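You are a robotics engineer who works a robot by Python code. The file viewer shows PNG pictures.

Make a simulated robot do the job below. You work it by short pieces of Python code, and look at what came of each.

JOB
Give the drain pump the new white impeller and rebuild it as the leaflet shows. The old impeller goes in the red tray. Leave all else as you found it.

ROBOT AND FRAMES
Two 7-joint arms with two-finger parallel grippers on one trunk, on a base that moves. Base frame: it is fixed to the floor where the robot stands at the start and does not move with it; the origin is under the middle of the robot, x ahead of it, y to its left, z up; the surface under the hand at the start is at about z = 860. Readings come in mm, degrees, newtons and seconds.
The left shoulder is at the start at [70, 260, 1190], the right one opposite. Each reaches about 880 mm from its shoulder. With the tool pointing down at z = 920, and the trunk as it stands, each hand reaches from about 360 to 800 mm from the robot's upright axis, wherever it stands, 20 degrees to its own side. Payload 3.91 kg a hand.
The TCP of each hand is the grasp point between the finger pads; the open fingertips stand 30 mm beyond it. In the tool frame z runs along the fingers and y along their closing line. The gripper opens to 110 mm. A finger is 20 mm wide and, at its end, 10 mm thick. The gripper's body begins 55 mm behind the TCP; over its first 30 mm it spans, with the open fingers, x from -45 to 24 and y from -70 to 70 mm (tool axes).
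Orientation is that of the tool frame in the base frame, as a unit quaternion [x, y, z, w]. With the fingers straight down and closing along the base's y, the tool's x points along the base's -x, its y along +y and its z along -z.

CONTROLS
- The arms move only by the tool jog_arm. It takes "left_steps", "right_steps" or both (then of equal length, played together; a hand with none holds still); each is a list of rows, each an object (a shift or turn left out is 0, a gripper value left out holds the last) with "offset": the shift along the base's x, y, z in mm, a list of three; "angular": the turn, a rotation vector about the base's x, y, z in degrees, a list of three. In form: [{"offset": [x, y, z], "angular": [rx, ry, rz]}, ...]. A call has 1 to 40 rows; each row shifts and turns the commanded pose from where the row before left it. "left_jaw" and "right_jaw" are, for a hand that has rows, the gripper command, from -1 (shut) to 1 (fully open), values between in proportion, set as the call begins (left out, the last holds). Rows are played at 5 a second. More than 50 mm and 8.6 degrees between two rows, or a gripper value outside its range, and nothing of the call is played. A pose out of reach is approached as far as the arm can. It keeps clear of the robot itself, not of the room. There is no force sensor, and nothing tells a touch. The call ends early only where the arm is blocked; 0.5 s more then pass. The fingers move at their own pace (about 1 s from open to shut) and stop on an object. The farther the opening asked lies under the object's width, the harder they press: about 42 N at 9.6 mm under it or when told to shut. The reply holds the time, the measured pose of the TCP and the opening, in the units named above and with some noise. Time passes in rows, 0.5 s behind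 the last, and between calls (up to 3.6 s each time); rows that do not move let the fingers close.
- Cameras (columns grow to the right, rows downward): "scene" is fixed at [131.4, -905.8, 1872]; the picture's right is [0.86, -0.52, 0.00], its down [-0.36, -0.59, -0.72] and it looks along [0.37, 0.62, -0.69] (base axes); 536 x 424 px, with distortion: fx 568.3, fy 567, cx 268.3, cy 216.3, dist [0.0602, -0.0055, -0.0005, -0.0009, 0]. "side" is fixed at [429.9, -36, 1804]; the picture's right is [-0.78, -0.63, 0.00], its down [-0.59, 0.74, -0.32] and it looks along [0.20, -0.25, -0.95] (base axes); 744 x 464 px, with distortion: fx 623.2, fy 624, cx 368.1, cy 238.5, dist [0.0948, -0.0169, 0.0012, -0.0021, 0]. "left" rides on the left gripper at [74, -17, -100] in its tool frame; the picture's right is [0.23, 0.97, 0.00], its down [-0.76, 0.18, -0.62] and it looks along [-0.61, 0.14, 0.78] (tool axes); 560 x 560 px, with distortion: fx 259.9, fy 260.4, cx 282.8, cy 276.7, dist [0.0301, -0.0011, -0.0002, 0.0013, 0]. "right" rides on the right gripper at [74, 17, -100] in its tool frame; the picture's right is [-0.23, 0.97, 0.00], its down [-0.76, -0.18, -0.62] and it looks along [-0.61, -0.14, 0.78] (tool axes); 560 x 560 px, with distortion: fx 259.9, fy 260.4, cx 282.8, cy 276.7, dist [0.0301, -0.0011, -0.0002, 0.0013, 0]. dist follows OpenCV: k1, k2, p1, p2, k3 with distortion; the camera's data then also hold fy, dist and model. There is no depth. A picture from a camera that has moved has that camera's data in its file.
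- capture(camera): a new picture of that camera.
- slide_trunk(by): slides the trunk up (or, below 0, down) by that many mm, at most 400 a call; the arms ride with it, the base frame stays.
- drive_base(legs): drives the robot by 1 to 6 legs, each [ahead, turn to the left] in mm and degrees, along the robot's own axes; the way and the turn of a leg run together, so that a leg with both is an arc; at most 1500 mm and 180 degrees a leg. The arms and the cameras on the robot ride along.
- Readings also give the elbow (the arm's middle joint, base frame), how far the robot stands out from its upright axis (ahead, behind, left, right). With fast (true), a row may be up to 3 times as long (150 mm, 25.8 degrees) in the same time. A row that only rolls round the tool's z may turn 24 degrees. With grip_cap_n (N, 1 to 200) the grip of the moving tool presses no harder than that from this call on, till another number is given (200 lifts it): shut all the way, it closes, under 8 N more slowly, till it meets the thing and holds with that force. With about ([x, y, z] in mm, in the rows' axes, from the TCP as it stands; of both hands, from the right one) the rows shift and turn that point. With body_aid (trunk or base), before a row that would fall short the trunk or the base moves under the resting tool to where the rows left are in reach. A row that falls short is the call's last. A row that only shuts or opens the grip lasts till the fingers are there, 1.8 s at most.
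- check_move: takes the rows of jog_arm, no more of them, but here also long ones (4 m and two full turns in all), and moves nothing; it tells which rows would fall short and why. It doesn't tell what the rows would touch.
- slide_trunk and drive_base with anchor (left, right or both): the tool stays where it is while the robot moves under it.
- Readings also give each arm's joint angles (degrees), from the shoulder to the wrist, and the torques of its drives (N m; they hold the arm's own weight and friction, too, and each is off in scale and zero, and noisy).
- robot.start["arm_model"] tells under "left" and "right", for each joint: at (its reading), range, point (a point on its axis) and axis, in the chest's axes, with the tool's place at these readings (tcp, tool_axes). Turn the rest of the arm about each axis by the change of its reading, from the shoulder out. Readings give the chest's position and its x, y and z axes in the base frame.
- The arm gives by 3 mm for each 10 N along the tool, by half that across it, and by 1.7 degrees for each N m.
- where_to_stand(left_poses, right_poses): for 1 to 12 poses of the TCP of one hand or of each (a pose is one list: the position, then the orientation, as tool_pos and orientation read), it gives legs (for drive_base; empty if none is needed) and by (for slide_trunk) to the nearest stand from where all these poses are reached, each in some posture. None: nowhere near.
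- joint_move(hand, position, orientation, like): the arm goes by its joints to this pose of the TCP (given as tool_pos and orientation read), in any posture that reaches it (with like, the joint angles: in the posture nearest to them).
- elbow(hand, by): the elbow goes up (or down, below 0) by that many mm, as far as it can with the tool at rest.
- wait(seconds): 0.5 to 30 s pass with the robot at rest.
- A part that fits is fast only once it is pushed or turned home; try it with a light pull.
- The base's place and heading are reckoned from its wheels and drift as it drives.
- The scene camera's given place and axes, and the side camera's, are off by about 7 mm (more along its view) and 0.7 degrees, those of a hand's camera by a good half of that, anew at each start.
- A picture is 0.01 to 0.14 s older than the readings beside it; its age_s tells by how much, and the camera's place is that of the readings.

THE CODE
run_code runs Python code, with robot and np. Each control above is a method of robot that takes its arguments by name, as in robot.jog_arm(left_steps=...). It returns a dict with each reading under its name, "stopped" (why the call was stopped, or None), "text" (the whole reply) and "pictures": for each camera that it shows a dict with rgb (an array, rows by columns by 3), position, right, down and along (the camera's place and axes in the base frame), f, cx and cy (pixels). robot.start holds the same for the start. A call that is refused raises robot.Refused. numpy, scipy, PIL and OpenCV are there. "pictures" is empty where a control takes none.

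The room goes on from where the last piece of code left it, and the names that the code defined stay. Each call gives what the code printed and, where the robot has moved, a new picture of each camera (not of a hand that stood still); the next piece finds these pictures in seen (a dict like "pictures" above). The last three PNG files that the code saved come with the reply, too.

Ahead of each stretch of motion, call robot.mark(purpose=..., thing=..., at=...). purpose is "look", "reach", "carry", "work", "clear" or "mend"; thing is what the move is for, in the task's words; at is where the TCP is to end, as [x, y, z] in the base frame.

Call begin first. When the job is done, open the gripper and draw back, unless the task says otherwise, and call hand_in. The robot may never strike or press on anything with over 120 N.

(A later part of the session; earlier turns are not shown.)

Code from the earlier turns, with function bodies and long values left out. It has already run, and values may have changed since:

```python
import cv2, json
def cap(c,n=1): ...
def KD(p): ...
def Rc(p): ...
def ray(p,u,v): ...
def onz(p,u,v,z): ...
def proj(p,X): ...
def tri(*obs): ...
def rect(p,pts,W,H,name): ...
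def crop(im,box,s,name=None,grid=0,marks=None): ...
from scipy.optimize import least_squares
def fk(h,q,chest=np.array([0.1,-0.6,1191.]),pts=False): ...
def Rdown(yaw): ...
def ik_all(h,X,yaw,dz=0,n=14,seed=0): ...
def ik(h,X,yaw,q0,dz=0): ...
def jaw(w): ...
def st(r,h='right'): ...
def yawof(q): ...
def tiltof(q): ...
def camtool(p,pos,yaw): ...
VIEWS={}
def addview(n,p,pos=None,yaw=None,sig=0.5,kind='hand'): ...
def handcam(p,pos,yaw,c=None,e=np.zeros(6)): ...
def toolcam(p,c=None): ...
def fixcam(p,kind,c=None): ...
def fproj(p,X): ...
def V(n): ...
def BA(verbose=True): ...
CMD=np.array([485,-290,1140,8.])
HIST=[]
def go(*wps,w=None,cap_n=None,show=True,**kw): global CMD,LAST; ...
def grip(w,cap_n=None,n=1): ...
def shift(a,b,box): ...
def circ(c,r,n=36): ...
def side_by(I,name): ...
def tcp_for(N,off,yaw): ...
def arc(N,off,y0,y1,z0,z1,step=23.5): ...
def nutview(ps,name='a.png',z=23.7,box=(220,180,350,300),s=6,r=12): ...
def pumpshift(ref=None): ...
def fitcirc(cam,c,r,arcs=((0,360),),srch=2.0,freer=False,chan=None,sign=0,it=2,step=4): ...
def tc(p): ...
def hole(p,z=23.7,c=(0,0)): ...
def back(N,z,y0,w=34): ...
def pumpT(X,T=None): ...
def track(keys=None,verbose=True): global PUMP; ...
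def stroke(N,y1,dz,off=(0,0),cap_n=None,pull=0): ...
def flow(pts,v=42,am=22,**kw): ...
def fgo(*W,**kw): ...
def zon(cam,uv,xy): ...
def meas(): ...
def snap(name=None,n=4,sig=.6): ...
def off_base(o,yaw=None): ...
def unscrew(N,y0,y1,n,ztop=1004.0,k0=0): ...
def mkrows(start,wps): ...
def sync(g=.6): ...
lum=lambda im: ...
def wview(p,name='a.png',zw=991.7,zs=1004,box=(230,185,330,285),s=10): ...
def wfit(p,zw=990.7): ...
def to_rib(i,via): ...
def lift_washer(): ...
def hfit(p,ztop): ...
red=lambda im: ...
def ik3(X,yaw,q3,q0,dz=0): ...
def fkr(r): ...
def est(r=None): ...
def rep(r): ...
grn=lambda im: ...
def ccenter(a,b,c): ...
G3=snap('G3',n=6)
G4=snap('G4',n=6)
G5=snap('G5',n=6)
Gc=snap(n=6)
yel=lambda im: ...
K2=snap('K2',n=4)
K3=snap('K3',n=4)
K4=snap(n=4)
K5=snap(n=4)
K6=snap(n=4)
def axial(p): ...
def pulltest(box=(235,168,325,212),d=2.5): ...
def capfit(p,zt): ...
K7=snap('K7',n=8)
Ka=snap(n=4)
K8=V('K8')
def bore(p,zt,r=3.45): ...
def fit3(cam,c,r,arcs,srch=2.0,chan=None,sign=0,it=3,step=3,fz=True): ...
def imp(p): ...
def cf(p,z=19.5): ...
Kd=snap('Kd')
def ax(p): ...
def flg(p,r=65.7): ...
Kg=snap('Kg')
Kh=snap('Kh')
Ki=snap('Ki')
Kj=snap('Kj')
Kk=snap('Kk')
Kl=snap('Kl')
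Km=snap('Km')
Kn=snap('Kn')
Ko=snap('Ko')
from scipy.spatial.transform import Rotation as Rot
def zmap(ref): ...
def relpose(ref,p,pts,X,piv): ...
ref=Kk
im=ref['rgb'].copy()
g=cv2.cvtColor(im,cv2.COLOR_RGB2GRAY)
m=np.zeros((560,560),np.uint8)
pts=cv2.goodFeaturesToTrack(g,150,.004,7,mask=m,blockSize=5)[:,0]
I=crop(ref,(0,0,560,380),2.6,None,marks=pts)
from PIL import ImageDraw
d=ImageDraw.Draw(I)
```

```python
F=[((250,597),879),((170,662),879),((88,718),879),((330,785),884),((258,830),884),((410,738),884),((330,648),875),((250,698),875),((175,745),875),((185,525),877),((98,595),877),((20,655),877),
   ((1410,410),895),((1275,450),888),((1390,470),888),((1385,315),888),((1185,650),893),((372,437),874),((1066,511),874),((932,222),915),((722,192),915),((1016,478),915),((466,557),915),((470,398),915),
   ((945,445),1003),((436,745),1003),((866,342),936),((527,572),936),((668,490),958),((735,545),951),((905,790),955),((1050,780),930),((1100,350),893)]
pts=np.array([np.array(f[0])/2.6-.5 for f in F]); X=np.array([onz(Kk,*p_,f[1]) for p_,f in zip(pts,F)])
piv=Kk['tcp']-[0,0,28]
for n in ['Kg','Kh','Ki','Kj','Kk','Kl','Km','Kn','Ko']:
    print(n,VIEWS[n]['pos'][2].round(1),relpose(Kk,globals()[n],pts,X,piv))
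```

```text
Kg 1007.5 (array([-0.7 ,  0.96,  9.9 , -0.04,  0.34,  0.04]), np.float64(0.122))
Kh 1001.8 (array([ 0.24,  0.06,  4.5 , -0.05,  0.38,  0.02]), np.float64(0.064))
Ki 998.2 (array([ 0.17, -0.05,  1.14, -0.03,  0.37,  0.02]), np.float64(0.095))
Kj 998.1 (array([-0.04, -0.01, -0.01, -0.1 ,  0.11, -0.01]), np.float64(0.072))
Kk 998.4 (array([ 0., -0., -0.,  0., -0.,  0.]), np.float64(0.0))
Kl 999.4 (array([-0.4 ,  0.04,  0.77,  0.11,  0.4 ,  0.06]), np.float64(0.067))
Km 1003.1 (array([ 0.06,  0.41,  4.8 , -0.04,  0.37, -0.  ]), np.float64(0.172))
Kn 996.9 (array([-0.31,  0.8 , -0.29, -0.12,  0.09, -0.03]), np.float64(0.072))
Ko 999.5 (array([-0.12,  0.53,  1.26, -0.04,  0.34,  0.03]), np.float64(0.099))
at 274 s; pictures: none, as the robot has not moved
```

```python
r=go((CMD[0],CMD[1]-.2,988,340,3)); Kp=snap('Kp'); print(relpose(Kk,Kp,pts,X,piv),shift(Kk,Kp,(270,224,290,256)))
r=go((CMD[0],CMD[1],997,340,4.5),(CMD[0],CMD[1],1000.6,340,1.8)); Kq=snap('Kq'); print(relpose(Kk,Kq,pts,X,piv),shift(Kl,Kq,(270,224,290,256)))
TQ=[robot.capture(camera='right') for i in range(6)]
print(TQ[0].keys())
if 'right_joint torques' in TQ[0]: print(np.mean([t['right_joint torques'] for t in TQ],0))
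side_by([crop(p,(250,195,310,265),6,grid=20) for p in (Kk,Kl,Kp,Kq)],'a.png')
```

```text
t 275.0 cmd [ 525.5 -207.4  988.   340. ] err [-0.3  0.3 10.1] fk [-0.5  1.4  9.6] dyaw 0.19 tilt [ 0.26 -0.51] open 14.6 q7 -162.6 tq [ 7.44 -2.85  2.61  0.67  1.34  0.37  0.08] ch [52.0, 0.5, 1190.0]
(array([-0.27,  0.85, -0.41, -0.22, -0.16, -0.09]), np.float64(0.109)) [-0.06 -0.01]
t 276.0 cmd [ 525.5 -207.4 1000.6  340. ] err [-0.3  1.  -0.7] fk [-0.3  1.  -1. ] dyaw 0.19 tilt [-0.27 -0.19] open 14.6 q7 -162.8 tq [16.05 -1.09  6.09 -3.03  0.44 -0.15 -0.07] ch [53.8, 0.2, 1189.9]
(array([-0.27,  0.67,  1.71, -0.02,  0.34,  0.03]), np.float64(0.07)) [ 0.17 -0.08]
dict_keys(['stopped', 'text', 'taken', 'pictures'])
at 276 s; pictures: scene, side, a.png
```

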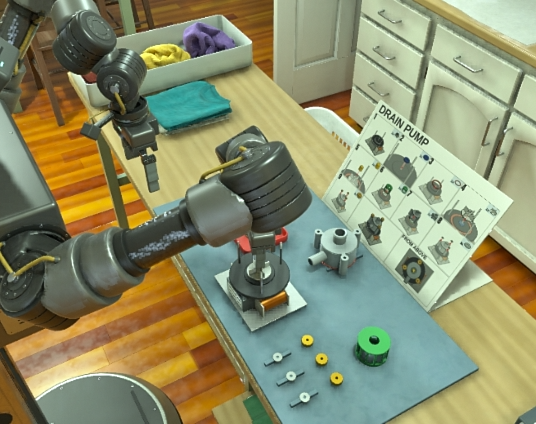

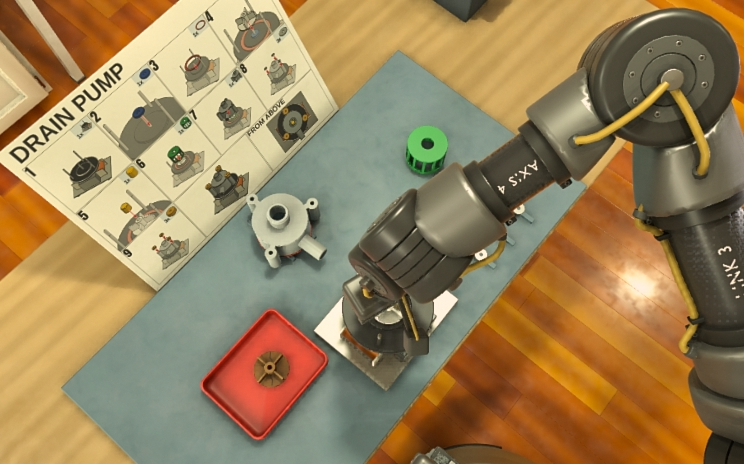

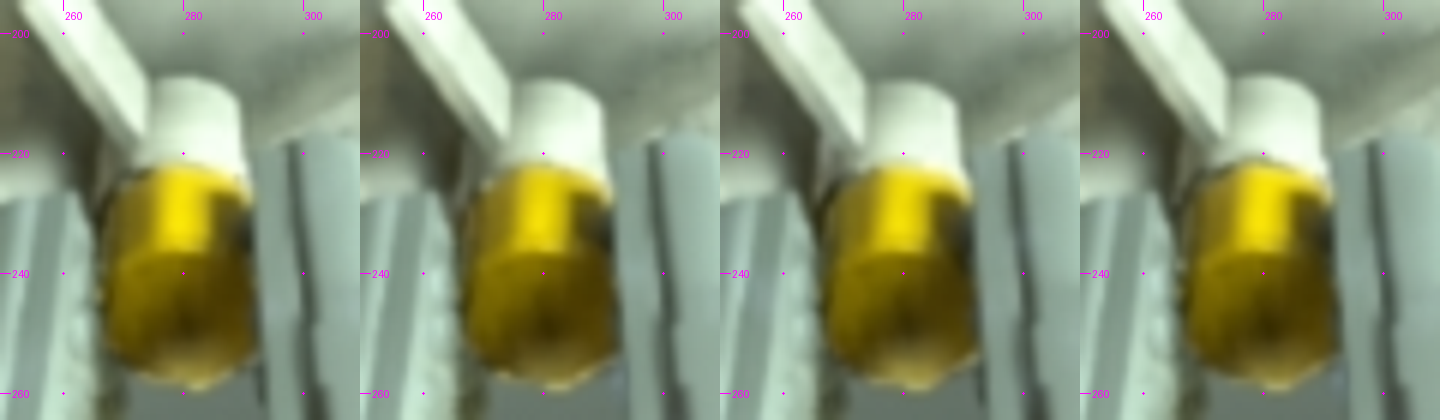

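```python
g=cv2.cvtColor(Kd['rgb'],cv2.COLOR_RGB2GRAY)
F2=[((380,299),884),((466,284),884),((157,272),874),((140,308),900),((108,318),915),((418,65),895),((395,75),875),((395,118),875),((420,125),900),((440,12),875),((470,25),900),((530,145),917),((510,125),917),((402,160),875),((140,340),890)]
p2=np.array([f[0] for f in F2],float); X2=np.array([onz(Kd,*f[0],f[1]) for f in F2]); pv=Kd['tcp']-[0,0,28]
for n in ['Ka','Kb','Kc','Kd']:
    p=globals()[n]; print(n,p['tcp'].round(2),relpose(Kd,p,p2,X2,pv))
for n in ['K1','K2','K3','K4','K5','K6']: print(n,flg(globals()[n]))
for n in ['Kp','Kq']: print(n,flg(globals()[n]))
for c,r_ in HIST:
    if 220<r_['time']<231: print(round(r_['time'],1),c,np.round(r_['right_tool_pos'],1),round(r_['right_opening'],1),np.round(r_['right_joint torques'],2))
side_by([crop(p,(255,205,305,270),6) for p in (K2,K3,K4,K5,K6)],'a.png')
side_by([crop(p,(255,205,305,270),6) for p in (K7,K8,Ka,Kd,Kq)],'b.png')
```

```text
Ka [ 596.41 -371.99  903.52] (array([ 1.27,  0.81,  1.38, -0.29, -0.09,  0.15]), np.float64(0.581))
Kb [ 596.59 -372.5   903.78] (array([ 1.16,  0.4 ,  1.06, -0.14, -0.21,  0.1 ]), np.float64(0.28))
Kc [ 595.35 -373.41  902.84] (array([ 0.72, -0.17, -0.34,  0.06,  0.13,  0.49]), np.float64(1.4))
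Kd [ 594.86 -373.62  903.1 ] (array([-0., -0., -0.,  0.,  0., -0.]), np.float64(0.0))
K1 (array([   0.18,    0.61, 1020.67]), 0.13)
K2 (array([   0.49,   -0.54, 1000.21]), 0.13)
K3 (array([  -1.29,    0.17, 1000.46]), 0.13)
K4 (array([  -1.28,    0.2 , 1000.57]), 0.13)
K5 (array([  -1.32,    0.07, 1000.34]), 0.11)
K6 (array([  -0.3 ,    0.84, 1002.19]), 0.11)
Kp (array([  0.84,  -0.54, 997.89]), 0.07)
Kq (array([  0.53,  -0.33, 999.99]), 0.12)
220.8 [ 524.6 -207.3  999.    11. ] [ 525.4 -207.8  998.9] 25.7 [15.97 -0.46  5.69 -1.96  0.07 -0.1   0.08]
221.5 [ 523.6 -207.6  999.    11. ] [ 522.5 -208.6  998.5] 20.6 [16.23 -0.77  5.74 -2.8  -0.04  0.01  0.05]
222.3 [ 523.6 -207.6  999.    11. ] [ 523.5 -208.6 1000.8] 14.7 [16.15 -0.14  6.3  -1.64  0.33 -0.08  0.1 ]
222.9 [ 523.6 -207.6 1001.5   11. ] [ 523.5 -208.6 1000.8] 14.7 [17.96 -0.71  6.91 -1.78  0.    0.13  0.03]
224.4 [ 524. -208. 1000.   31.] [ 524.3 -209.  1000.6] 14.7 [17.96 -1.36  7.26 -3.32  0.15 -0.32  0.  ]
227.7 [ 524.4 -208.1 1000.6  343. ] [ 524.1 -207.3 1002.4] 14.4 [15.35 -0.51  5.23 -2.9  -0.15 -0.08  0.06]
229.0 [ 524.4 -208.1 1004.5  343. ] [ 523.5 -207.9 1005.2] 14.4 [15.09 -0.98  4.54 -2.35 -0.27 -0.2   0.02]
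230.3 [ 524.4 -208.1 1046.   343. ] [ 524.4 -209.5 1045.6] 14.4 [15.4  -1.62  5.34 -4.01 -0.09  0.03  0.  ]
at 276 s; pictures: a.png, b.png
```

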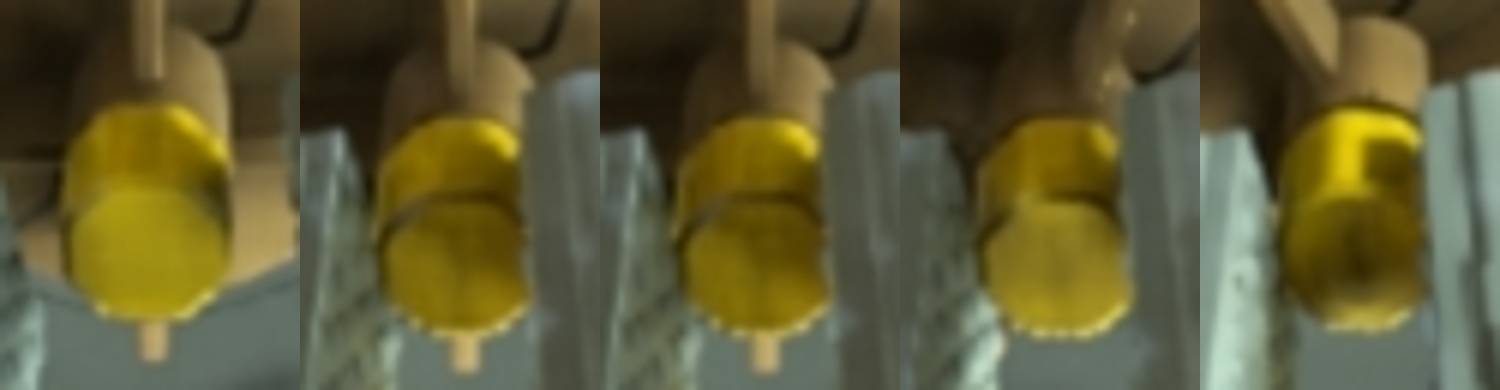

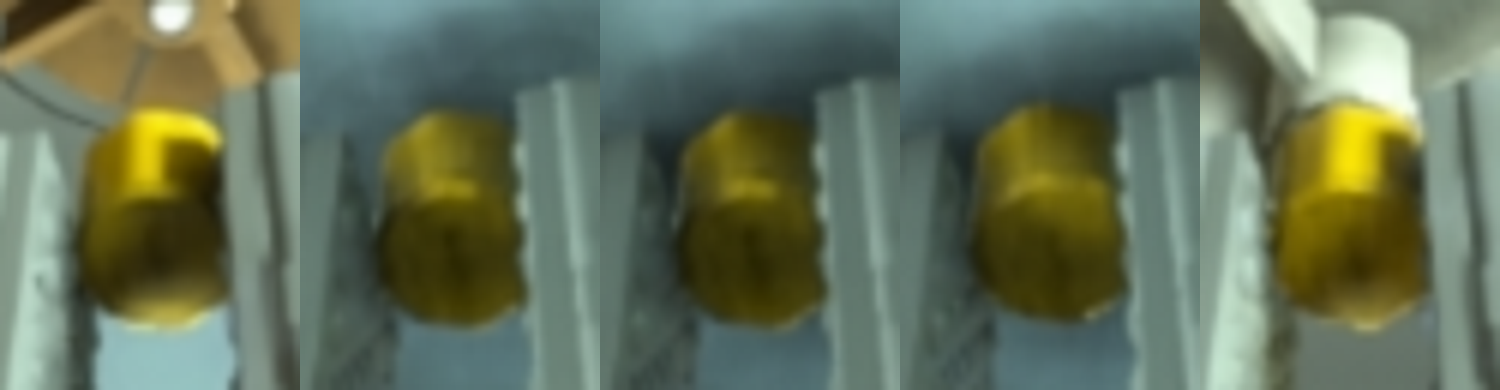

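```python
robot.mark(purpose='mend',thing='yellow cap',at=[525.6,-207.8,998.3])
r=go((525.7,-207.7,1008.5,340,4)); Kr=snap('Kr'); print(relpose(Kk,Kr,pts,X,piv),flg(Kr),shift(Kl,Kr,(270,226,290,256)))
```

```text
t 276.8 cmd [ 525.7 -207.7 1008.5  340. ] err [0.2 2.1 1.2] fk [ 0.4  2.8 -0.1] dyaw 0.19 tilt [-0.13 -0.09] open 14.6 q7 -163.0 tq [15.77 -0.52  5.37 -2.51 -0.13 -0.03  0.04] ch [53.9, 0.5, 1190.1]
(array([ 0.71,  1.95, 10.41,  0.03,  0.34,  0.03]), np.float64(0.136)) (array([   0.96,   -1.88, 1008.73]), 0.12) [ 0.03 -0.08]
at 277 s; pictures: scene, right, side
```

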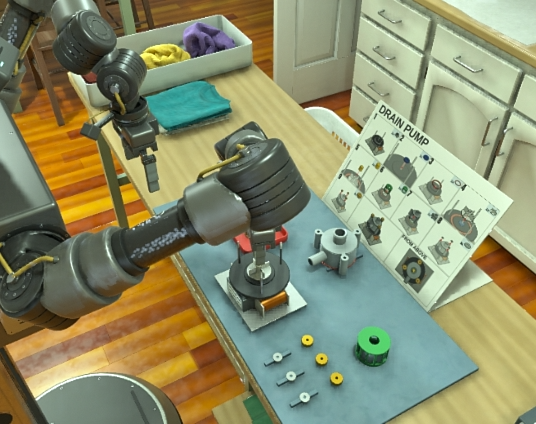

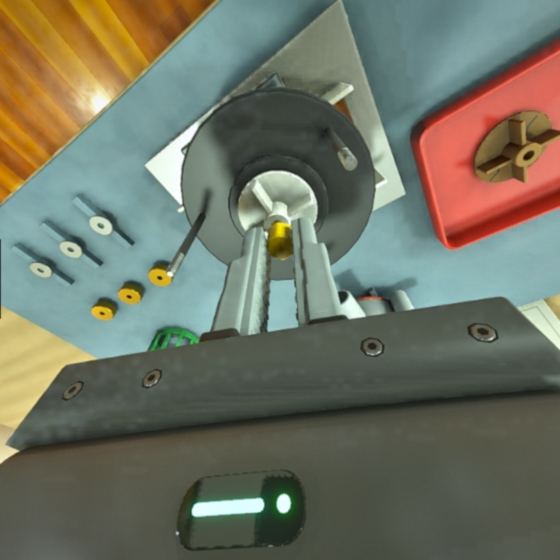

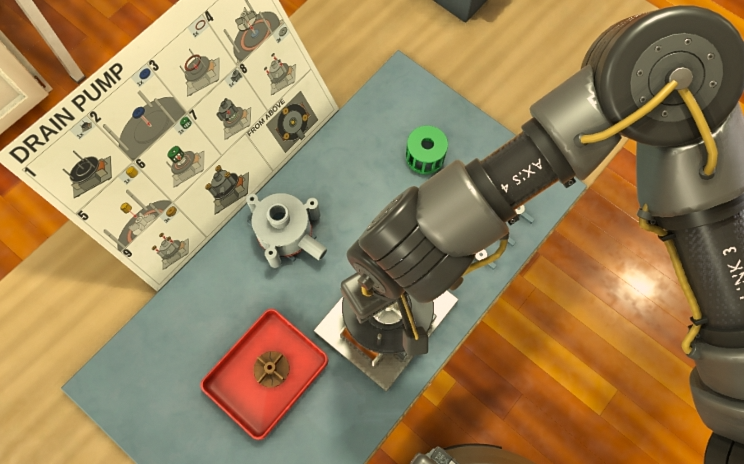

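```python
r=go((CMD[0]-.4,CMD[1]-1.5,1008.0,340)); Ks=snap('Ks'); print(relpose(Kk,Ks,pts,X,piv),flg(Ks))
```

```text
t 277.3 cmd [ 525.3 -209.2 1008.   340. ] err [-0.8  0.5 -1.5] fk [-0.4  1.8 -0.5] dyaw 0.19 tilt [-0.25 -0.07] open 14.6 q7 -163.0 tq [15.34 -0.82  5.43 -2.69 -0.03 -0.08  0.03] ch [53.9, 0.2, 1190.1]
(array([-0.49, -0.45,  9.84,  0.02,  0.3 ,  0.03]), np.float64(0.105)) (array([   0.7 ,    0.8 , 1007.97]), 0.11)
at 277 s; pictures: scene, side
```

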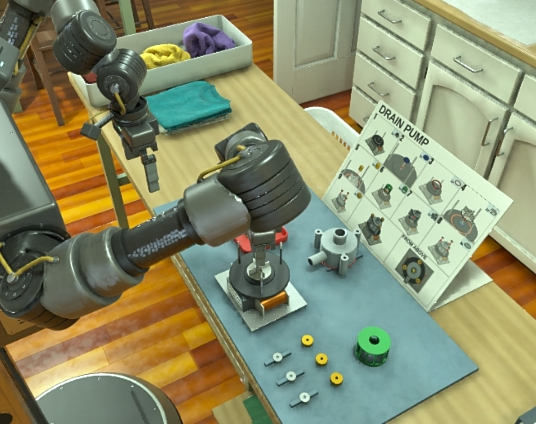

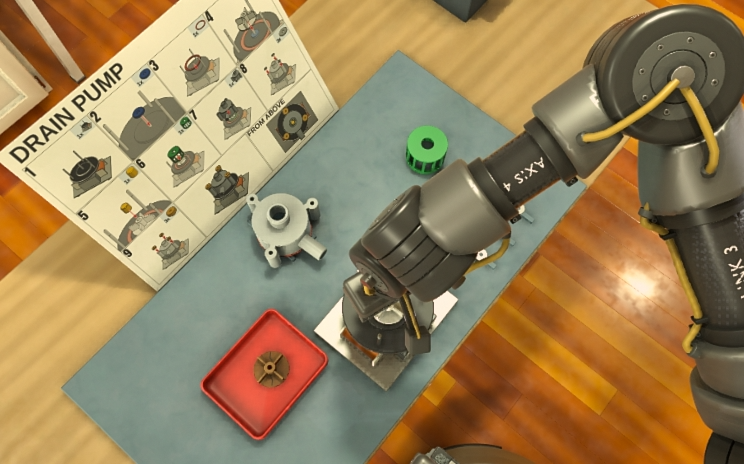

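```python
r=go((CMD[0]+.2,CMD[1]+.3,1007.6,340),(CMD[0]+.2,CMD[1]+.3,1002.5,340,2.6)); Kt=snap('Kt'); print(relpose(Kk,Kt,pts,X,piv),flg(Kt))
```

```text
t 278.1 cmd [ 525.5 -208.9 1002.5  340. ] err [-0.6  0.4 -1.1] fk [-0.5  1.5 -1.2] dyaw 0.19 tilt [-0.15 -0.21] open 14.6 q7 -163.1 tq [15.75 -0.26  5.95 -2.24  0.01 -0.22 -0.01] ch [53.9, 0.3, 1190.1]
(array([-0.07, -0.48,  4.05,  0.01,  0.36,  0.02]), np.float64(0.088)) (array([   1.06,    0.56, 1002.39]), 0.11)
at 278 s; pictures: scene, right, side
```

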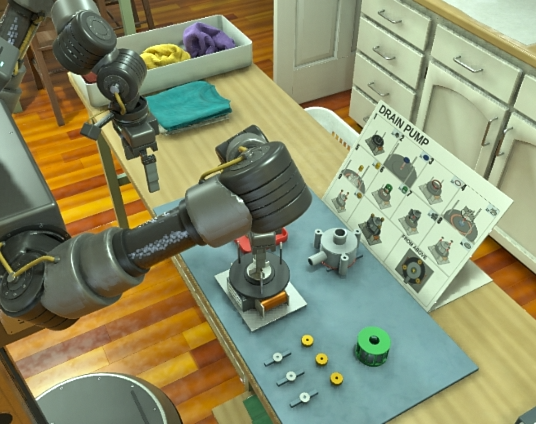

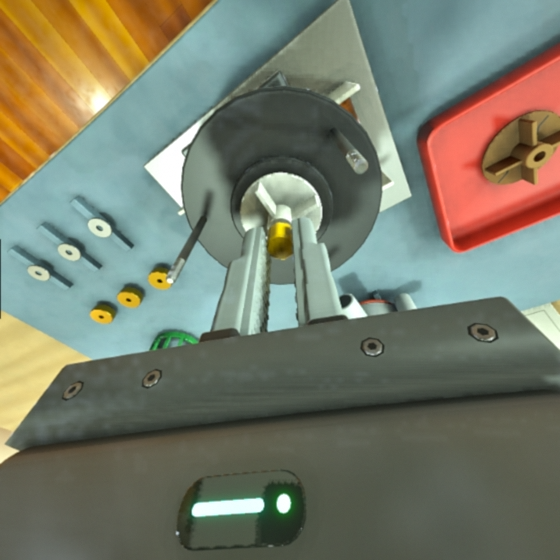

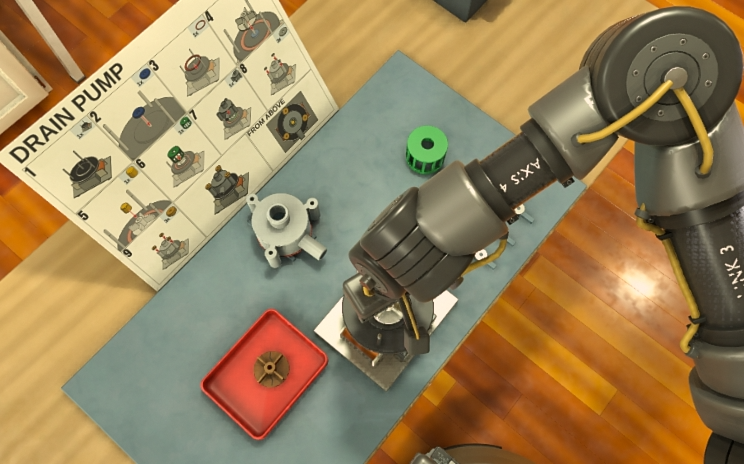

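```python
r=go((CMD[0],CMD[1]+.5,1001.5,340),(CMD[0],CMD[1]+.5,997,340,2.3)); Ku=snap('Ku'); print(relpose(Kk,Ku,pts,X,piv),flg(Ku))
```

```text
t 278.9 cmd [ 525.5 -208.4  997.   340. ] err [-0.4 -0.   1.7] fk [0.2 0.9 0.7] dyaw 0.19 tilt [-0.13 -0.09] open 14.6 q7 -163.1 tq [14.77 -1.43  5.13 -2.48  0.04 -0.21  0.1 ] ch [53.7, 0.4, 1190.2]
(array([-0.05, -0.35, -0.07,  0.  ,  0.34,  0.01]), np.float64(0.118)) (array([  1.11,   0.54, 998.29]), 0.1)
at 279 s; pictures: scene, right, side
```

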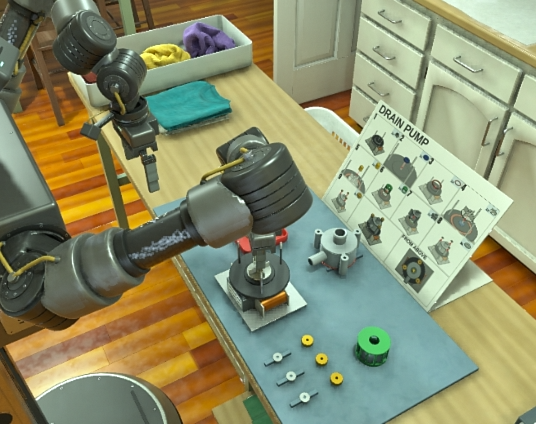

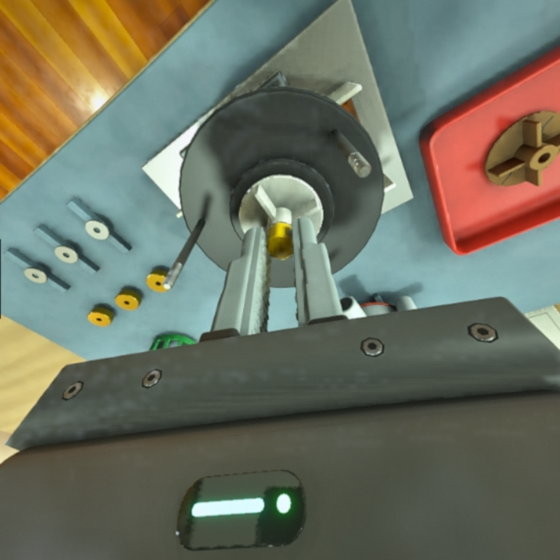

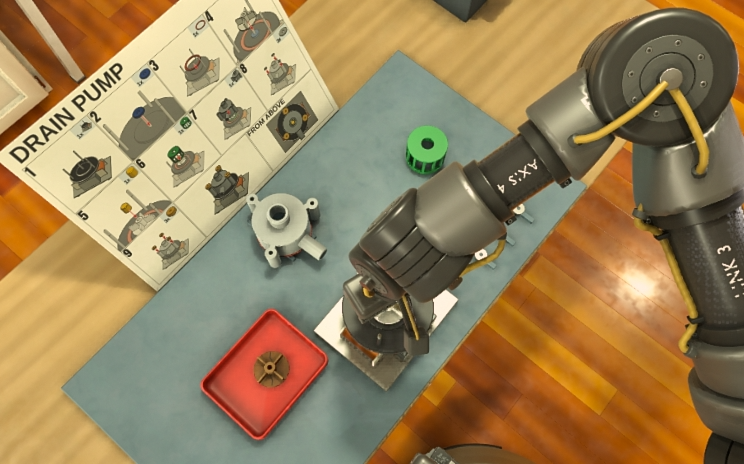

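```python
def discfit(p):
    z=p['tcp'][2]; t=tc(p); f=fit3(t,[0,0,z-935.2],65.7,((-95,95),),srch=3.5)[0]
    d=fit3(t,[f[0]+1,f[1],f[2]-11.8],26.0,((-100,100),),srch=2.5,step=2)
    d2=fitcirc(t,[f[0]+1,f[1],f[2]-11.8],26.0,((-100,100),),srch=2.5,step=2,it=3)
    return f,(d[0]-f).round(2),d[1],(d2[0]-f).round(2)[:2]
for n in ['K1','K2','K3','K4','K5','K6','K7','Ke','Kf','Kg','Kh','Ki','Kj','Kk','Kl','Km','Kn','Ko','Kp','Kq','Kr','Ks','Kt','Ku']:
    print(n,*discfit(globals()[n]))
side_by([crop(p,(250,195,310,265),6,grid=20) for p in (Ki,Kj,Kk,Ku)],'a.png')
side_by([crop(p,(240,165,320,235),9) for p in (Kg,Kr)],'b.png')
```

```text
K1 [ 0.18  0.61 85.47] [  0.37   0.27 -11.8 ] 0.09 [0.37 0.27]
K2 [ 0.49 -0.54 65.01] [  0.17   0.27 -11.27] 0.07 [0.31 0.29]
K3 [-1.29  0.17 65.26] [ -0.16   0.28 -10.21] 0.1 [0.3  0.33]
K4 [-1.28  0.2  65.37] [ -0.2    0.31 -10.25] 0.09 [0.24 0.37]
K5 [-1.32  0.07 65.14] [  0.32   0.33 -12.32] 0.12 [0.16 0.32]
K6 [-0.3   0.84 66.99] [  0.63   0.32 -12.04] 0.07 [0.57 0.3 ]
K7 [ -0.01   1.52 111.07] [  0.63   0.41 -12.9 ] 0.07 [0.41 0.35]
Ke [ 2.73  0.54 92.62] [  1.13  -0.26 -12.33] 0.06 [ 1.01 -0.29]
Kf [ 0.59  2.07 73.5 ] [  1.09  -0.31 -11.87] 0.07 [ 1.07 -0.32]
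Kg [ 0.01 -0.32 73.01] [  1.1   -0.26 -11.96] 0.08 [ 1.06 -0.28]
Kh [ 1.18  0.18 67.61] [  1.23  -0.33 -12.22] 0.07 [ 1.12 -0.36]
Ki [ 1.21  0.25 64.39] [  1.15  -0.3  -12.28] 0.07 [ 1.03 -0.33]
Kj [ 1.24  0.22 63.09] [  1.11  -0.21 -11.86] 0.07 [ 1.1  -0.22]
Kk [ 1.29  0.04 63.03] [  0.95  -0.26 -11.26] 0.06 [ 1.08 -0.2 ]
Kl [ 0.56  0.21 63.89] [  1.25  -0.21 -12.17] 0.1 [ 1.16 -0.24]
Km [ 0.86 -0.17 68.01] [  1.22  -0.26 -12.3 ] 0.07 [ 1.1  -0.31]
Kn [ 0.72 -0.42 62.93] [  1.16  -0.14 -12.01] 0.06 [ 1.11 -0.15]
Ko [ 0.77 -0.27 64.49] [  1.23  -0.11 -11.87] 0.05 [ 1.21 -0.11]
Kp [ 0.84 -0.54 62.69] [  1.21   0.14 -11.64] 0.09 [1.25 0.16]
Kq [ 0.53 -0.33 64.79] [  1.45   0.06 -12.18] 0.07 [1.36 0.03]
Kr [ 0.96 -1.88 73.53] [  1.39   0.13 -12.13] 0.05 [1.31 0.1 ]
Ks [ 0.7   0.8  72.77] [  1.33   0.05 -11.9 ] 0.06 [1.31 0.04]
Kt [ 1.06  0.56 67.19] [  1.36   0.11 -11.75] 0.07 [1.37 0.11]
Ku [ 1.11  0.54 63.09] [  1.44   0.12 -12.27] 0.07 [1.32 0.07]
at 279 s; pictures: a.png, b.png
```

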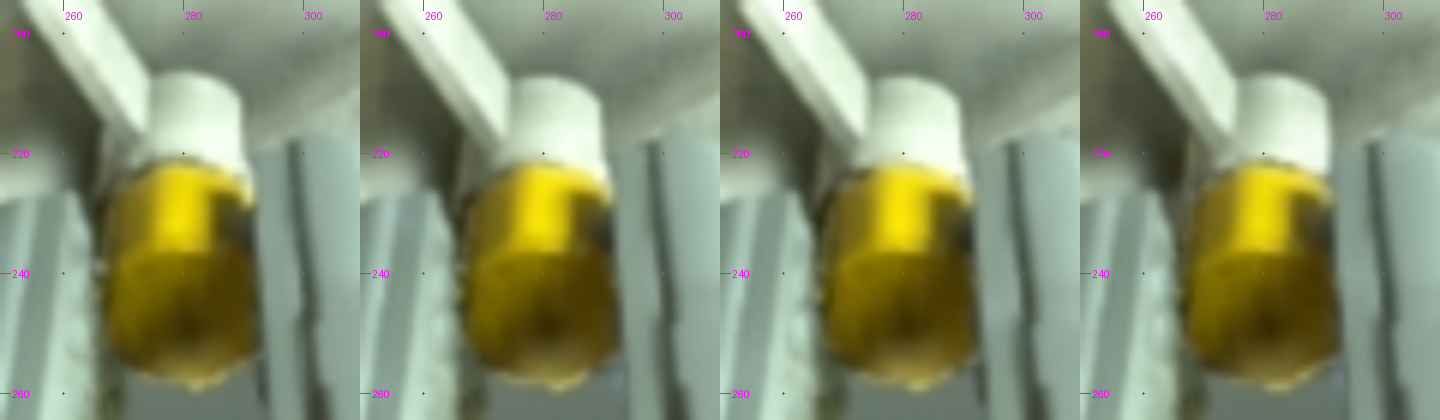

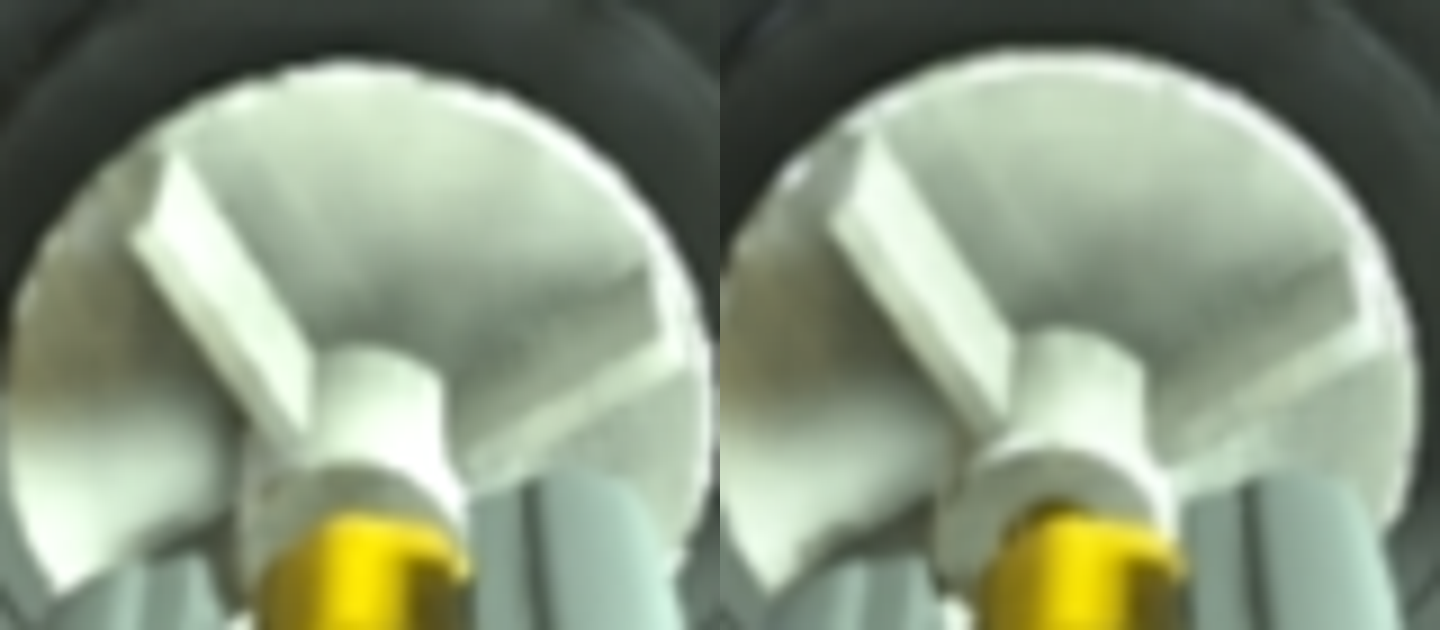

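```python
prev=None
for c,r_ in HIST:
    tq=np.array(r_['right_joint torques']); z=r_['right_tool_pos'][2]; zf=fkr(r_)[2]
    if prev is not None:
        pc,pr,pz,pzf,ptq=prev; dz=c[2]-pc[2]
        if 0.9<abs(dz)<9 and np.linalg.norm(c[:2]-pc[:2])<3 and abs(c[3]-pc[3])<3:
            print('t%6.1f'%r_['time'],c,'dz %5.1f act %5.1f fk %5.1f | err %5.1f %5.1f | j1 %5.1f->%5.1f j3 %4.1f->%4.1f open %.0f'%(dz,z-pz,zf-pzf,z-c[2],zf-c[2],ptq[0],tq[0],ptq[2],tq[2],r_['right_opening']))
    prev=(c,r_,z,zf,tq)
```

```text
t  16.2 [ 499.3 -255.  1029.   331. ] dz  -1.4 act   0.3 fk   1.1 | err  -0.5   1.4 | j1  18.6-> 15.7 j3  6.1-> 5.7 open 34
t  49.3 [ 500.14 -257.51 1035.5   333.  ] dz   2.8 act   4.1 fk   2.3 | err   1.5   0.8 | j1  16.0-> 16.3 j3  5.5-> 6.1 open 22
t  94.5 [ 503.82 -158.82 1035.5   341.  ] dz   2.5 act   1.6 fk   1.5 | err  -4.2  -4.4 | j1  16.7-> 16.7 j3  5.5-> 5.6 open 22
t 140.5 [ 579.51 -209.68 1036.98  322.  ] dz   4.0 act   4.9 fk   4.1 | err  -0.6  -1.0 | j1  19.1-> 18.8 j3  5.2-> 5.0 open 24
t 150.4 [ 501.18 -256.58 1016.69  238.  ] dz  -1.5 act  -2.9 fk  -1.6 | err  -1.7  -0.3 | j1  16.1-> 16.0 j3  5.8-> 6.5 open 31
t 152.5 [ 501.18 -256.58 1020.99  238.  ] dz   4.3 act   5.1 fk   4.0 | err  -0.5  -0.4 | j1  16.1-> 16.6 j3  5.7-> 5.7 open 18
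t 156.8 [ 469.28 -374.78  904.99  177.5 ] dz  -7.0 act  -5.1 fk  -8.4 | err   0.9  -0.9 | j1  14.3-> 14.7 j3  6.0-> 6.0 open 18
t 168.2 [ 468.28 -423.88  906.29  177.5 ] dz  -5.7 act  -4.8 fk  -3.9 | err  -0.4  -0.2 | j1  14.7-> 13.0 j3  6.3-> 5.8 open 18
t 180.3 [ 466.78 -474.08  905.99  177.5 ] dz  -6.0 act  -3.8 fk  -4.7 | err   0.9   0.4 | j1  13.2-> 13.7 j3  7.2-> 6.6 open 19
t 188.0 [ 525.78 -207.08  989.99   -0.  ] dz   5.0 act   3.6 fk   4.3 | err  -4.0  -3.5 | j1  17.3-> 18.3 j3  5.7-> 6.1 open 84
t 197.5 [ 735.5 -213.   922.    -0. ] dz  -2.0 act   0.0 fk   0.1 | err   2.4   3.0 | j1  21.8-> 19.4 j3  3.4-> 3.3 open 84
t 209.3 [ 524.6 -208.2  998.    53. ] dz   8.0 act   7.3 fk   8.2 | err  -1.4   0.5 | j1  15.5-> 16.4 j3  5.6-> 5.9 open 64
t 214.7 [ 640. -458.  922.   53.] dz  -6.0 act  -5.9 fk  -6.1 | err  -0.9  -0.2 | j1  18.4-> 18.2 j3  5.8-> 5.3 open 64
t 215.2 [ 640.  -458.   920.7   53. ] dz  -1.3 act   0.1 fk  -0.7 | err   0.5   0.4 | j1  18.2-> 18.0 j3  5.3-> 6.0 open 64
t 222.9 [ 523.6 -207.6 1001.5   11. ] dz   2.5 act   0.0 fk  -0.1 | err  -0.7  -1.0 | j1  16.1-> 18.0 j3  6.3-> 6.9 open 15
t 229.0 [ 524.4 -208.1 1004.5  343. ] dz   3.9 act   2.8 fk   3.5 | err   0.7   1.0 | j1  15.3-> 15.1 j3  5.2-> 4.5 open 14
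t 234.2 [ 597.  -372.   904.3  180. ] dz  -5.7 act  -6.0 fk  -6.2 | err  -0.7  -0.6 | j1  17.6-> 16.9 j3  6.4-> 6.1 open 14
t 242.1 [ 525.8 -208.8  985.   179. ] dz   6.0 act   6.0 fk   5.4 | err  -0.4  -1.3 | j1  16.1-> 16.1 j3  6.2-> 5.3 open 49
t 246.8 [610.  -40.  906.8 179. ] dz  -3.2 act  -2.0 fk  -1.4 | err   1.7   2.8 | j1  19.4-> 17.7 j3  5.8-> 5.6 open 49
t 247.3 [610.  -40.  908.5 179. ] dz   1.7 act  -0.3 fk  -0.2 | err  -0.3   0.9 | j1  17.7-> 19.0 j3  5.6-> 5.1 open 66
t 252.1 [ 664.2 -338.1  904.3  193.4] dz  -1.0 act  -3.0 fk  -1.0 | err  -0.5   0.9 | j1  20.3-> 19.8 j3  5.3-> 5.7 open 50
t 255.1 [ 523.9 -208.9 1011.   179. ] dz  -3.0 act  -2.2 fk  -3.5 | err   0.4  -0.6 | j1  16.6-> 15.3 j3  5.9-> 5.9 open 49
t 256.0 [ 523.7 -208.4 1004.5  179. ] dz  -6.5 act  -6.6 fk  -5.3 | err   0.3   0.5 | j1  15.3-> 16.2 j3  5.9-> 5.5 open 49
t 258.0 [ 523.7 -208.6  978.3  179. ] dz   1.3 act  -0.3 fk  -0.6 | err  -0.2  -0.4 | j1  13.8-> 16.8 j3  4.5-> 6.0 open 60
t 267.9 [ 525.8 -207.1 1003.   340. ] dz  -5.5 act  -6.2 fk  -5.3 | err  -1.5  -1.5 | j1  15.6-> 15.8 j3  5.5-> 5.5 open 14
t 268.8 [ 525.5 -207.   997.   340. ] dz  -6.0 act  -3.5 fk  -4.0 | err   1.0   0.5 | j1  15.8-> 15.6 j3  5.5-> 5.3 open 14
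t 269.5 [ 525.5 -207.   993.5  340. ] dz  -3.5 act   0.0 fk  -0.2 | err   4.5   3.8 | j1  15.6-> 12.8 j3  5.3-> 3.8 open 15
t 270.2 [ 525.5 -207.   989.8  340. ] dz  -3.7 act  -0.1 fk   1.3 | err   8.1   8.8 | j1  12.8->  8.8 j3  3.8-> 3.0 open 15
t 271.6 [ 525.5 -207.  1002.5  340. ] dz   1.8 act   3.8 fk   4.3 | err   0.2   1.1 | j1  18.3-> 15.9 j3  6.1-> 5.6 open 15
t 276.8 [ 525.7 -207.7 1008.5  340. ] dz   7.9 act   9.8 fk   8.8 | err   1.2  -0.1 | j1  16.1-> 15.8 j3  6.1-> 5.4 open 15
t 278.1 [ 525.5 -208.9 1002.5  340. ] dz  -5.5 act  -5.1 fk  -6.2 | err  -1.1  -1.2 | j1  15.3-> 15.8 j3  5.4-> 6.0 open 15
t 278.9 [ 525.5 -208.4  997.   340. ] dz  -5.5 act  -2.7 fk  -3.5 | err   1.7   0.7 | j1  15.8-> 14.8 j3  6.0-> 5.1 open 15
at 279 s; pictures: none, as the robot has not moved
```

```python
r=go((CMD[0]-.2,CMD[1]+.3,990,340,1.8)); Kv=snap('Kv'); print(relpose(Kk,Kv,pts,X,piv),flg(Kv))
r=go((CMD[0],CMD[1],997,340,3.5),(CMD[0],CMD[1],999.8,340,1.0)); Kw=snap('Kw'); print(relpose(Kk,Kw,pts,X,piv),flg(Kw))
```

```text
t 280.0 cmd [ 525.3 -208.1  990.   340. ] err [-0.6 -0.3  8.7] fk [-1.  -0.5  8.8] dyaw 0.08 tilt [ 0.21 -0.15] open 14.6 q7 -163.0 tq [ 8.9  -2.27  1.84  0.26  0.25  0.16  0.05] ch [51.3, 0.3, 1191.4]
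(array([-0.17, -0.28, -0.11, -0.04, -0.03, -0.04]), np.float64(0.078)) (array([  1.22,   0.41, 998.21]), 0.1)
t 281.1 cmd [ 525.3 -208.1  999.8  340. ] err [-1.2  0.7 -1.3] fk [ 0.7 -0.6 -0.4] dyaw 0.30 tilt [-0.27 -0.19] open 14.6 q7 -162.8 tq [16.46  0.35  5.05 -2.23 -0.8   0.01  0.04] ch [55.0, -0.5, 1190.1]
(array([-0.65, -0.07,  0.75, -0.01,  0.28,  0.1 ]), np.float64(0.07)) (array([  0.47,   0.47, 999.01]), 0.1)
at 281 s; pictures: scene, side
```

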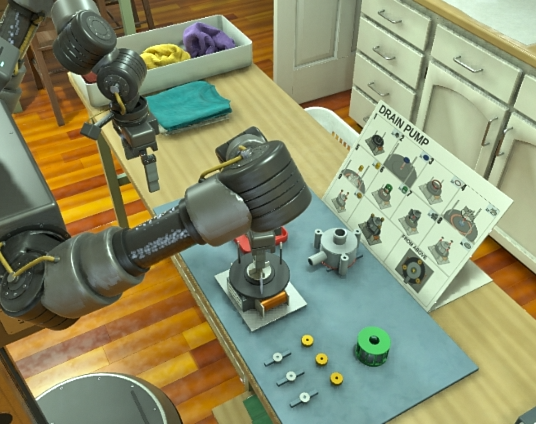

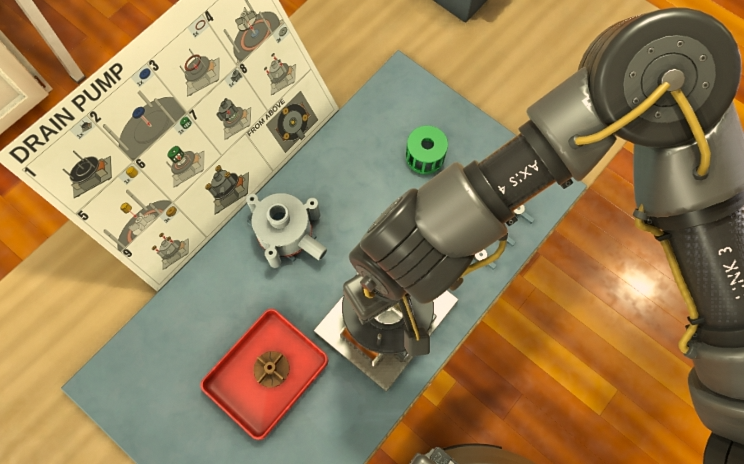

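```python
r=go((CMD[0],CMD[1],1000.7,340,1.0)); Kx=snap('Kx'); print(relpose(Kk,Kx,pts,X,piv),flg(Kx),shift(Kw,Kx,(235,165,325,212)))
```

```text
t 281.4 cmd [ 525.3 -208.1 1000.7  340. ] err [-1.3  0.7 -2.2] fk [-0.4 -0.6 -2. ] dyaw 0.30 tilt [-0.25 -0.07] open 14.6 q7 -162.8 tq [17.89 -0.41  5.8  -2.31 -0.99  0.18  0.  ] ch [54.9, -0.5, 1190.2]
(array([-0.76, -0.03,  0.8 ,  0.01,  0.27,  0.11]), np.float64(0.078)) (array([  0.37,   0.48, 999.06]), 0.11) [0.09 0.1 ]
at 281 s; pictures: scene, side
```

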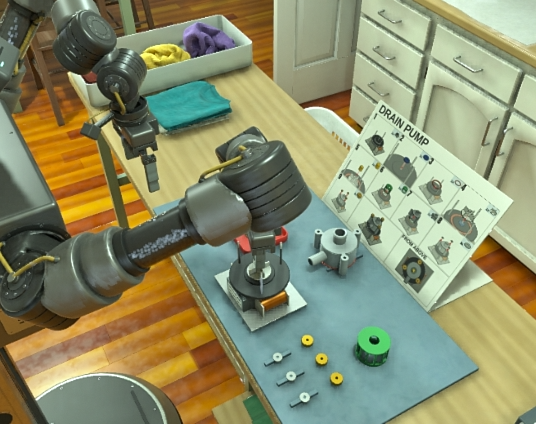

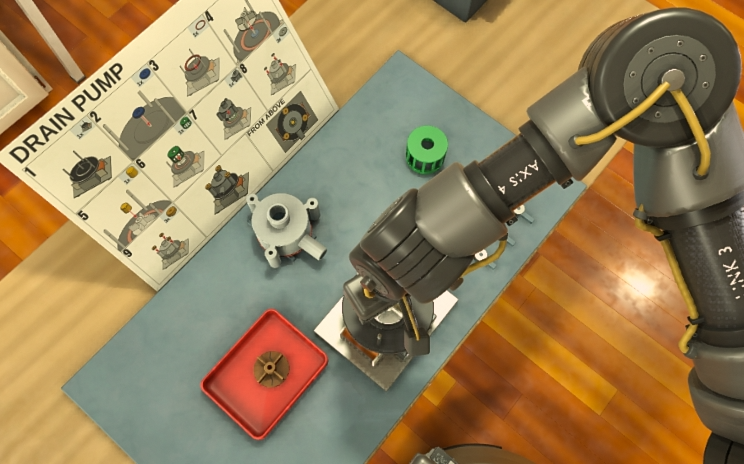

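```python
robot.mark(purpose='clear',thing='yellow cap',at=[526,-208,1030])
r=go((CMD[0],CMD[1],999.4,340),w=30,cap_n=200); Ky=snap('Ky'); print(flg(Ky),cf(Ky))
side_by([crop(p,(240,185,320,275),6,grid=20) for p in (Kx,Ky,K2)],'a.png')
r=fgo(*flow([(525.5,-208,1022,336),(531,-220,1048,312)],v=42,am=22)[:-1],show=False)
robot.mark(purpose='reach',thing='green cage',at=[640.7,-459.4,920.5])
W=flow([(560,-285,1052,220),(615,-410,1015,110),(640,-457,975,60),(641,-459.5,955,53)],v=42,am=22)
r=fgo(*W,w=82); Gd=snap('Gd'); print(est(),Gd['tcp'])
crop(Gd,(140,100,420,340),4,'b.png',grid=20)
```

```text
t 282.2 cmd [ 525.3 -208.1  999.4  340. ] err [-1.3 -1.  -1.5] fk [ 0.1 -1.9  0.3] dyaw 0.19 tilt [-0.27 -0.19] open 30.7 q7 -163.0 tq [15.81 -1.    5.33 -2.8   0.04 -0.08  0.08] ch [54.8, -0.8, 1190.3]
(array([  0.15,   2.12, 999.95]), 0.1) (array([ 0.93,  2.09, 19.5 ]), 7.5, 0.09, 40)
t 286.4 cmd [ 641.  -459.5  955.    53. ] err [-1.6 -0.3  0.9] fk [-0.6  2.4  1.7] dyaw -0.02 tilt [-0.   -0.26] open 81.7 q7 64.8 tq [17.85 -2.69  5.41 -1.96  0.   -0.13  0.07] ch [54.1, 0.4, 1190.4]
[[-1.6  -0.3   0.9 ]
 [-0.58  2.36  1.72]
 [-0.79  1.77  2.5 ]] [ 640.01 -458.22  956.71]
at 286 s; pictures: scene, right, side, a.png, b.png
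```

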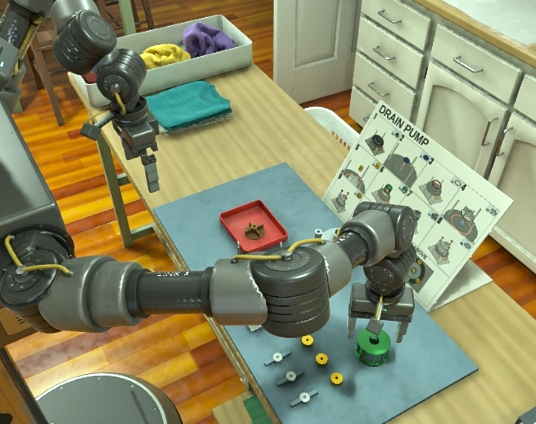

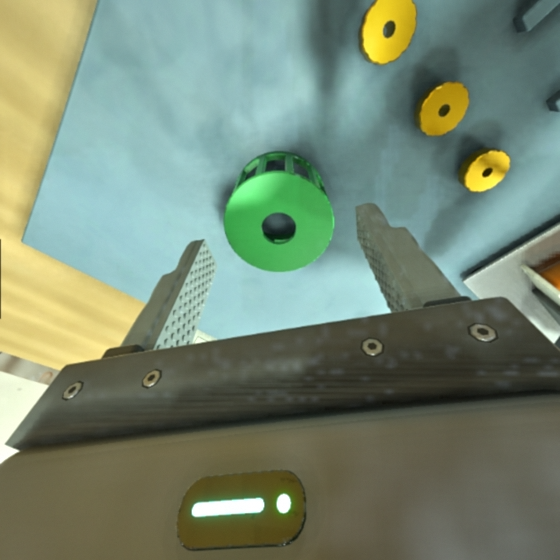

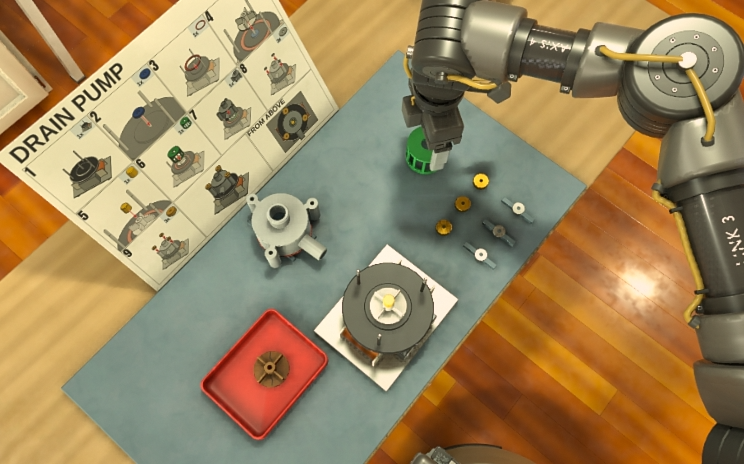

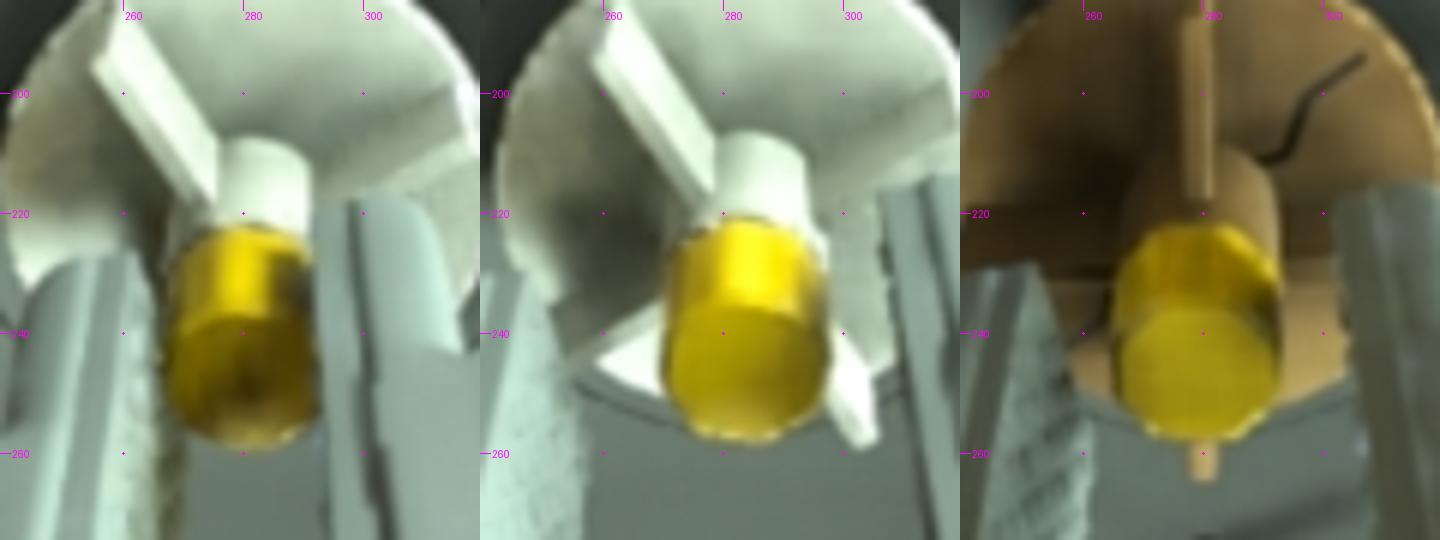

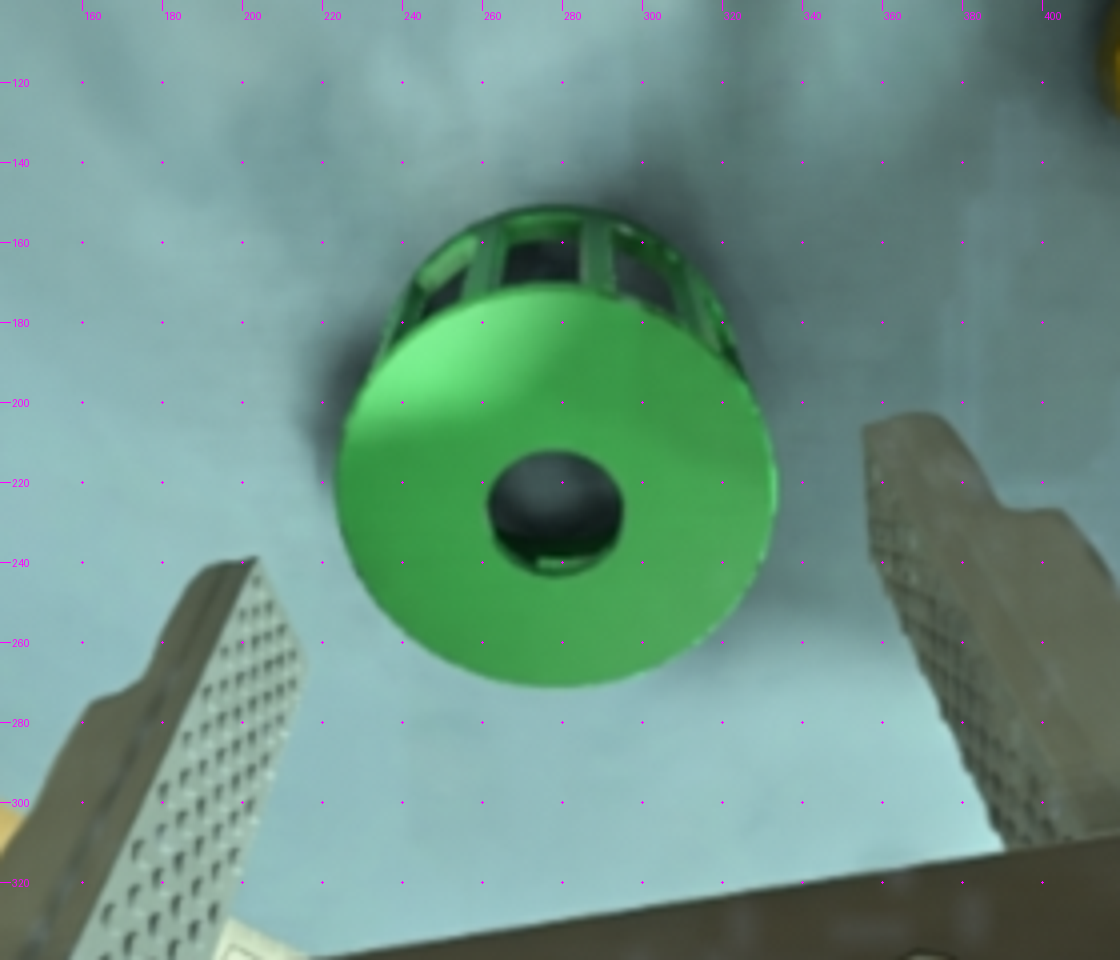

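```python
def cg(p,zt): 
    t=tc(p); z=p['tcp'][2]-zt
    return fitcirc(t,[0,0,z],10.2,srch=2.5,freer=True,chan=grn,sign=1,it=3)
f=cg(Gd,917); print(f, fit3(tc(Gd),[f[0][0],f[0][1],f[0][2]],32.5,((70,290),),chan=grn,sign=-1))
print(Gc['tcp'],cg(Gc,917)); 
for n in ['G3','G4','G5']:
    p=globals()[n]; print(n,p['tcp'],fitcirc(tc(p),[0,0,4.5],10.2,srch=2.5,freer=True,chan=grn,sign=1,it=3),flg(p))
side_by([crop(p,(160,100,400,340),2,grid=0) for p in (G3,G4,G5)],'a.png')
```

```text
(array([ 1.52, -0.96, 39.71]), 10.15, 0.06, 90) (array([ 0.95, -0.75, 40.89]), 0.08, 74)
[ 640.8  -459.51  920.36] (array([2.54, 0.46, 3.36]), 9.91, 0.14, 90)
G3 [ 525.18 -208.28  989.83] (array([0.47, 0.36, 4.5 ]), 10.3, 0.08, 90) (array([  0.77,  -0.15, 989.89]), 0.15)
G4 [ 525.62 -208.29  997.66] (array([0.46, 0.41, 4.5 ]), 10.3, 0.08, 90) (array([  0.95,  -0.41, 997.2 ]), 0.13)
G5 [ 522.39 -208.48 1046.  ] (array([0.45, 0.35, 4.5 ]), 10.39, 0.02, 90) (array([  -0.9 ,   -2.59, 1045.72]), 0.11)
at 286 s; pictures: a.png
```

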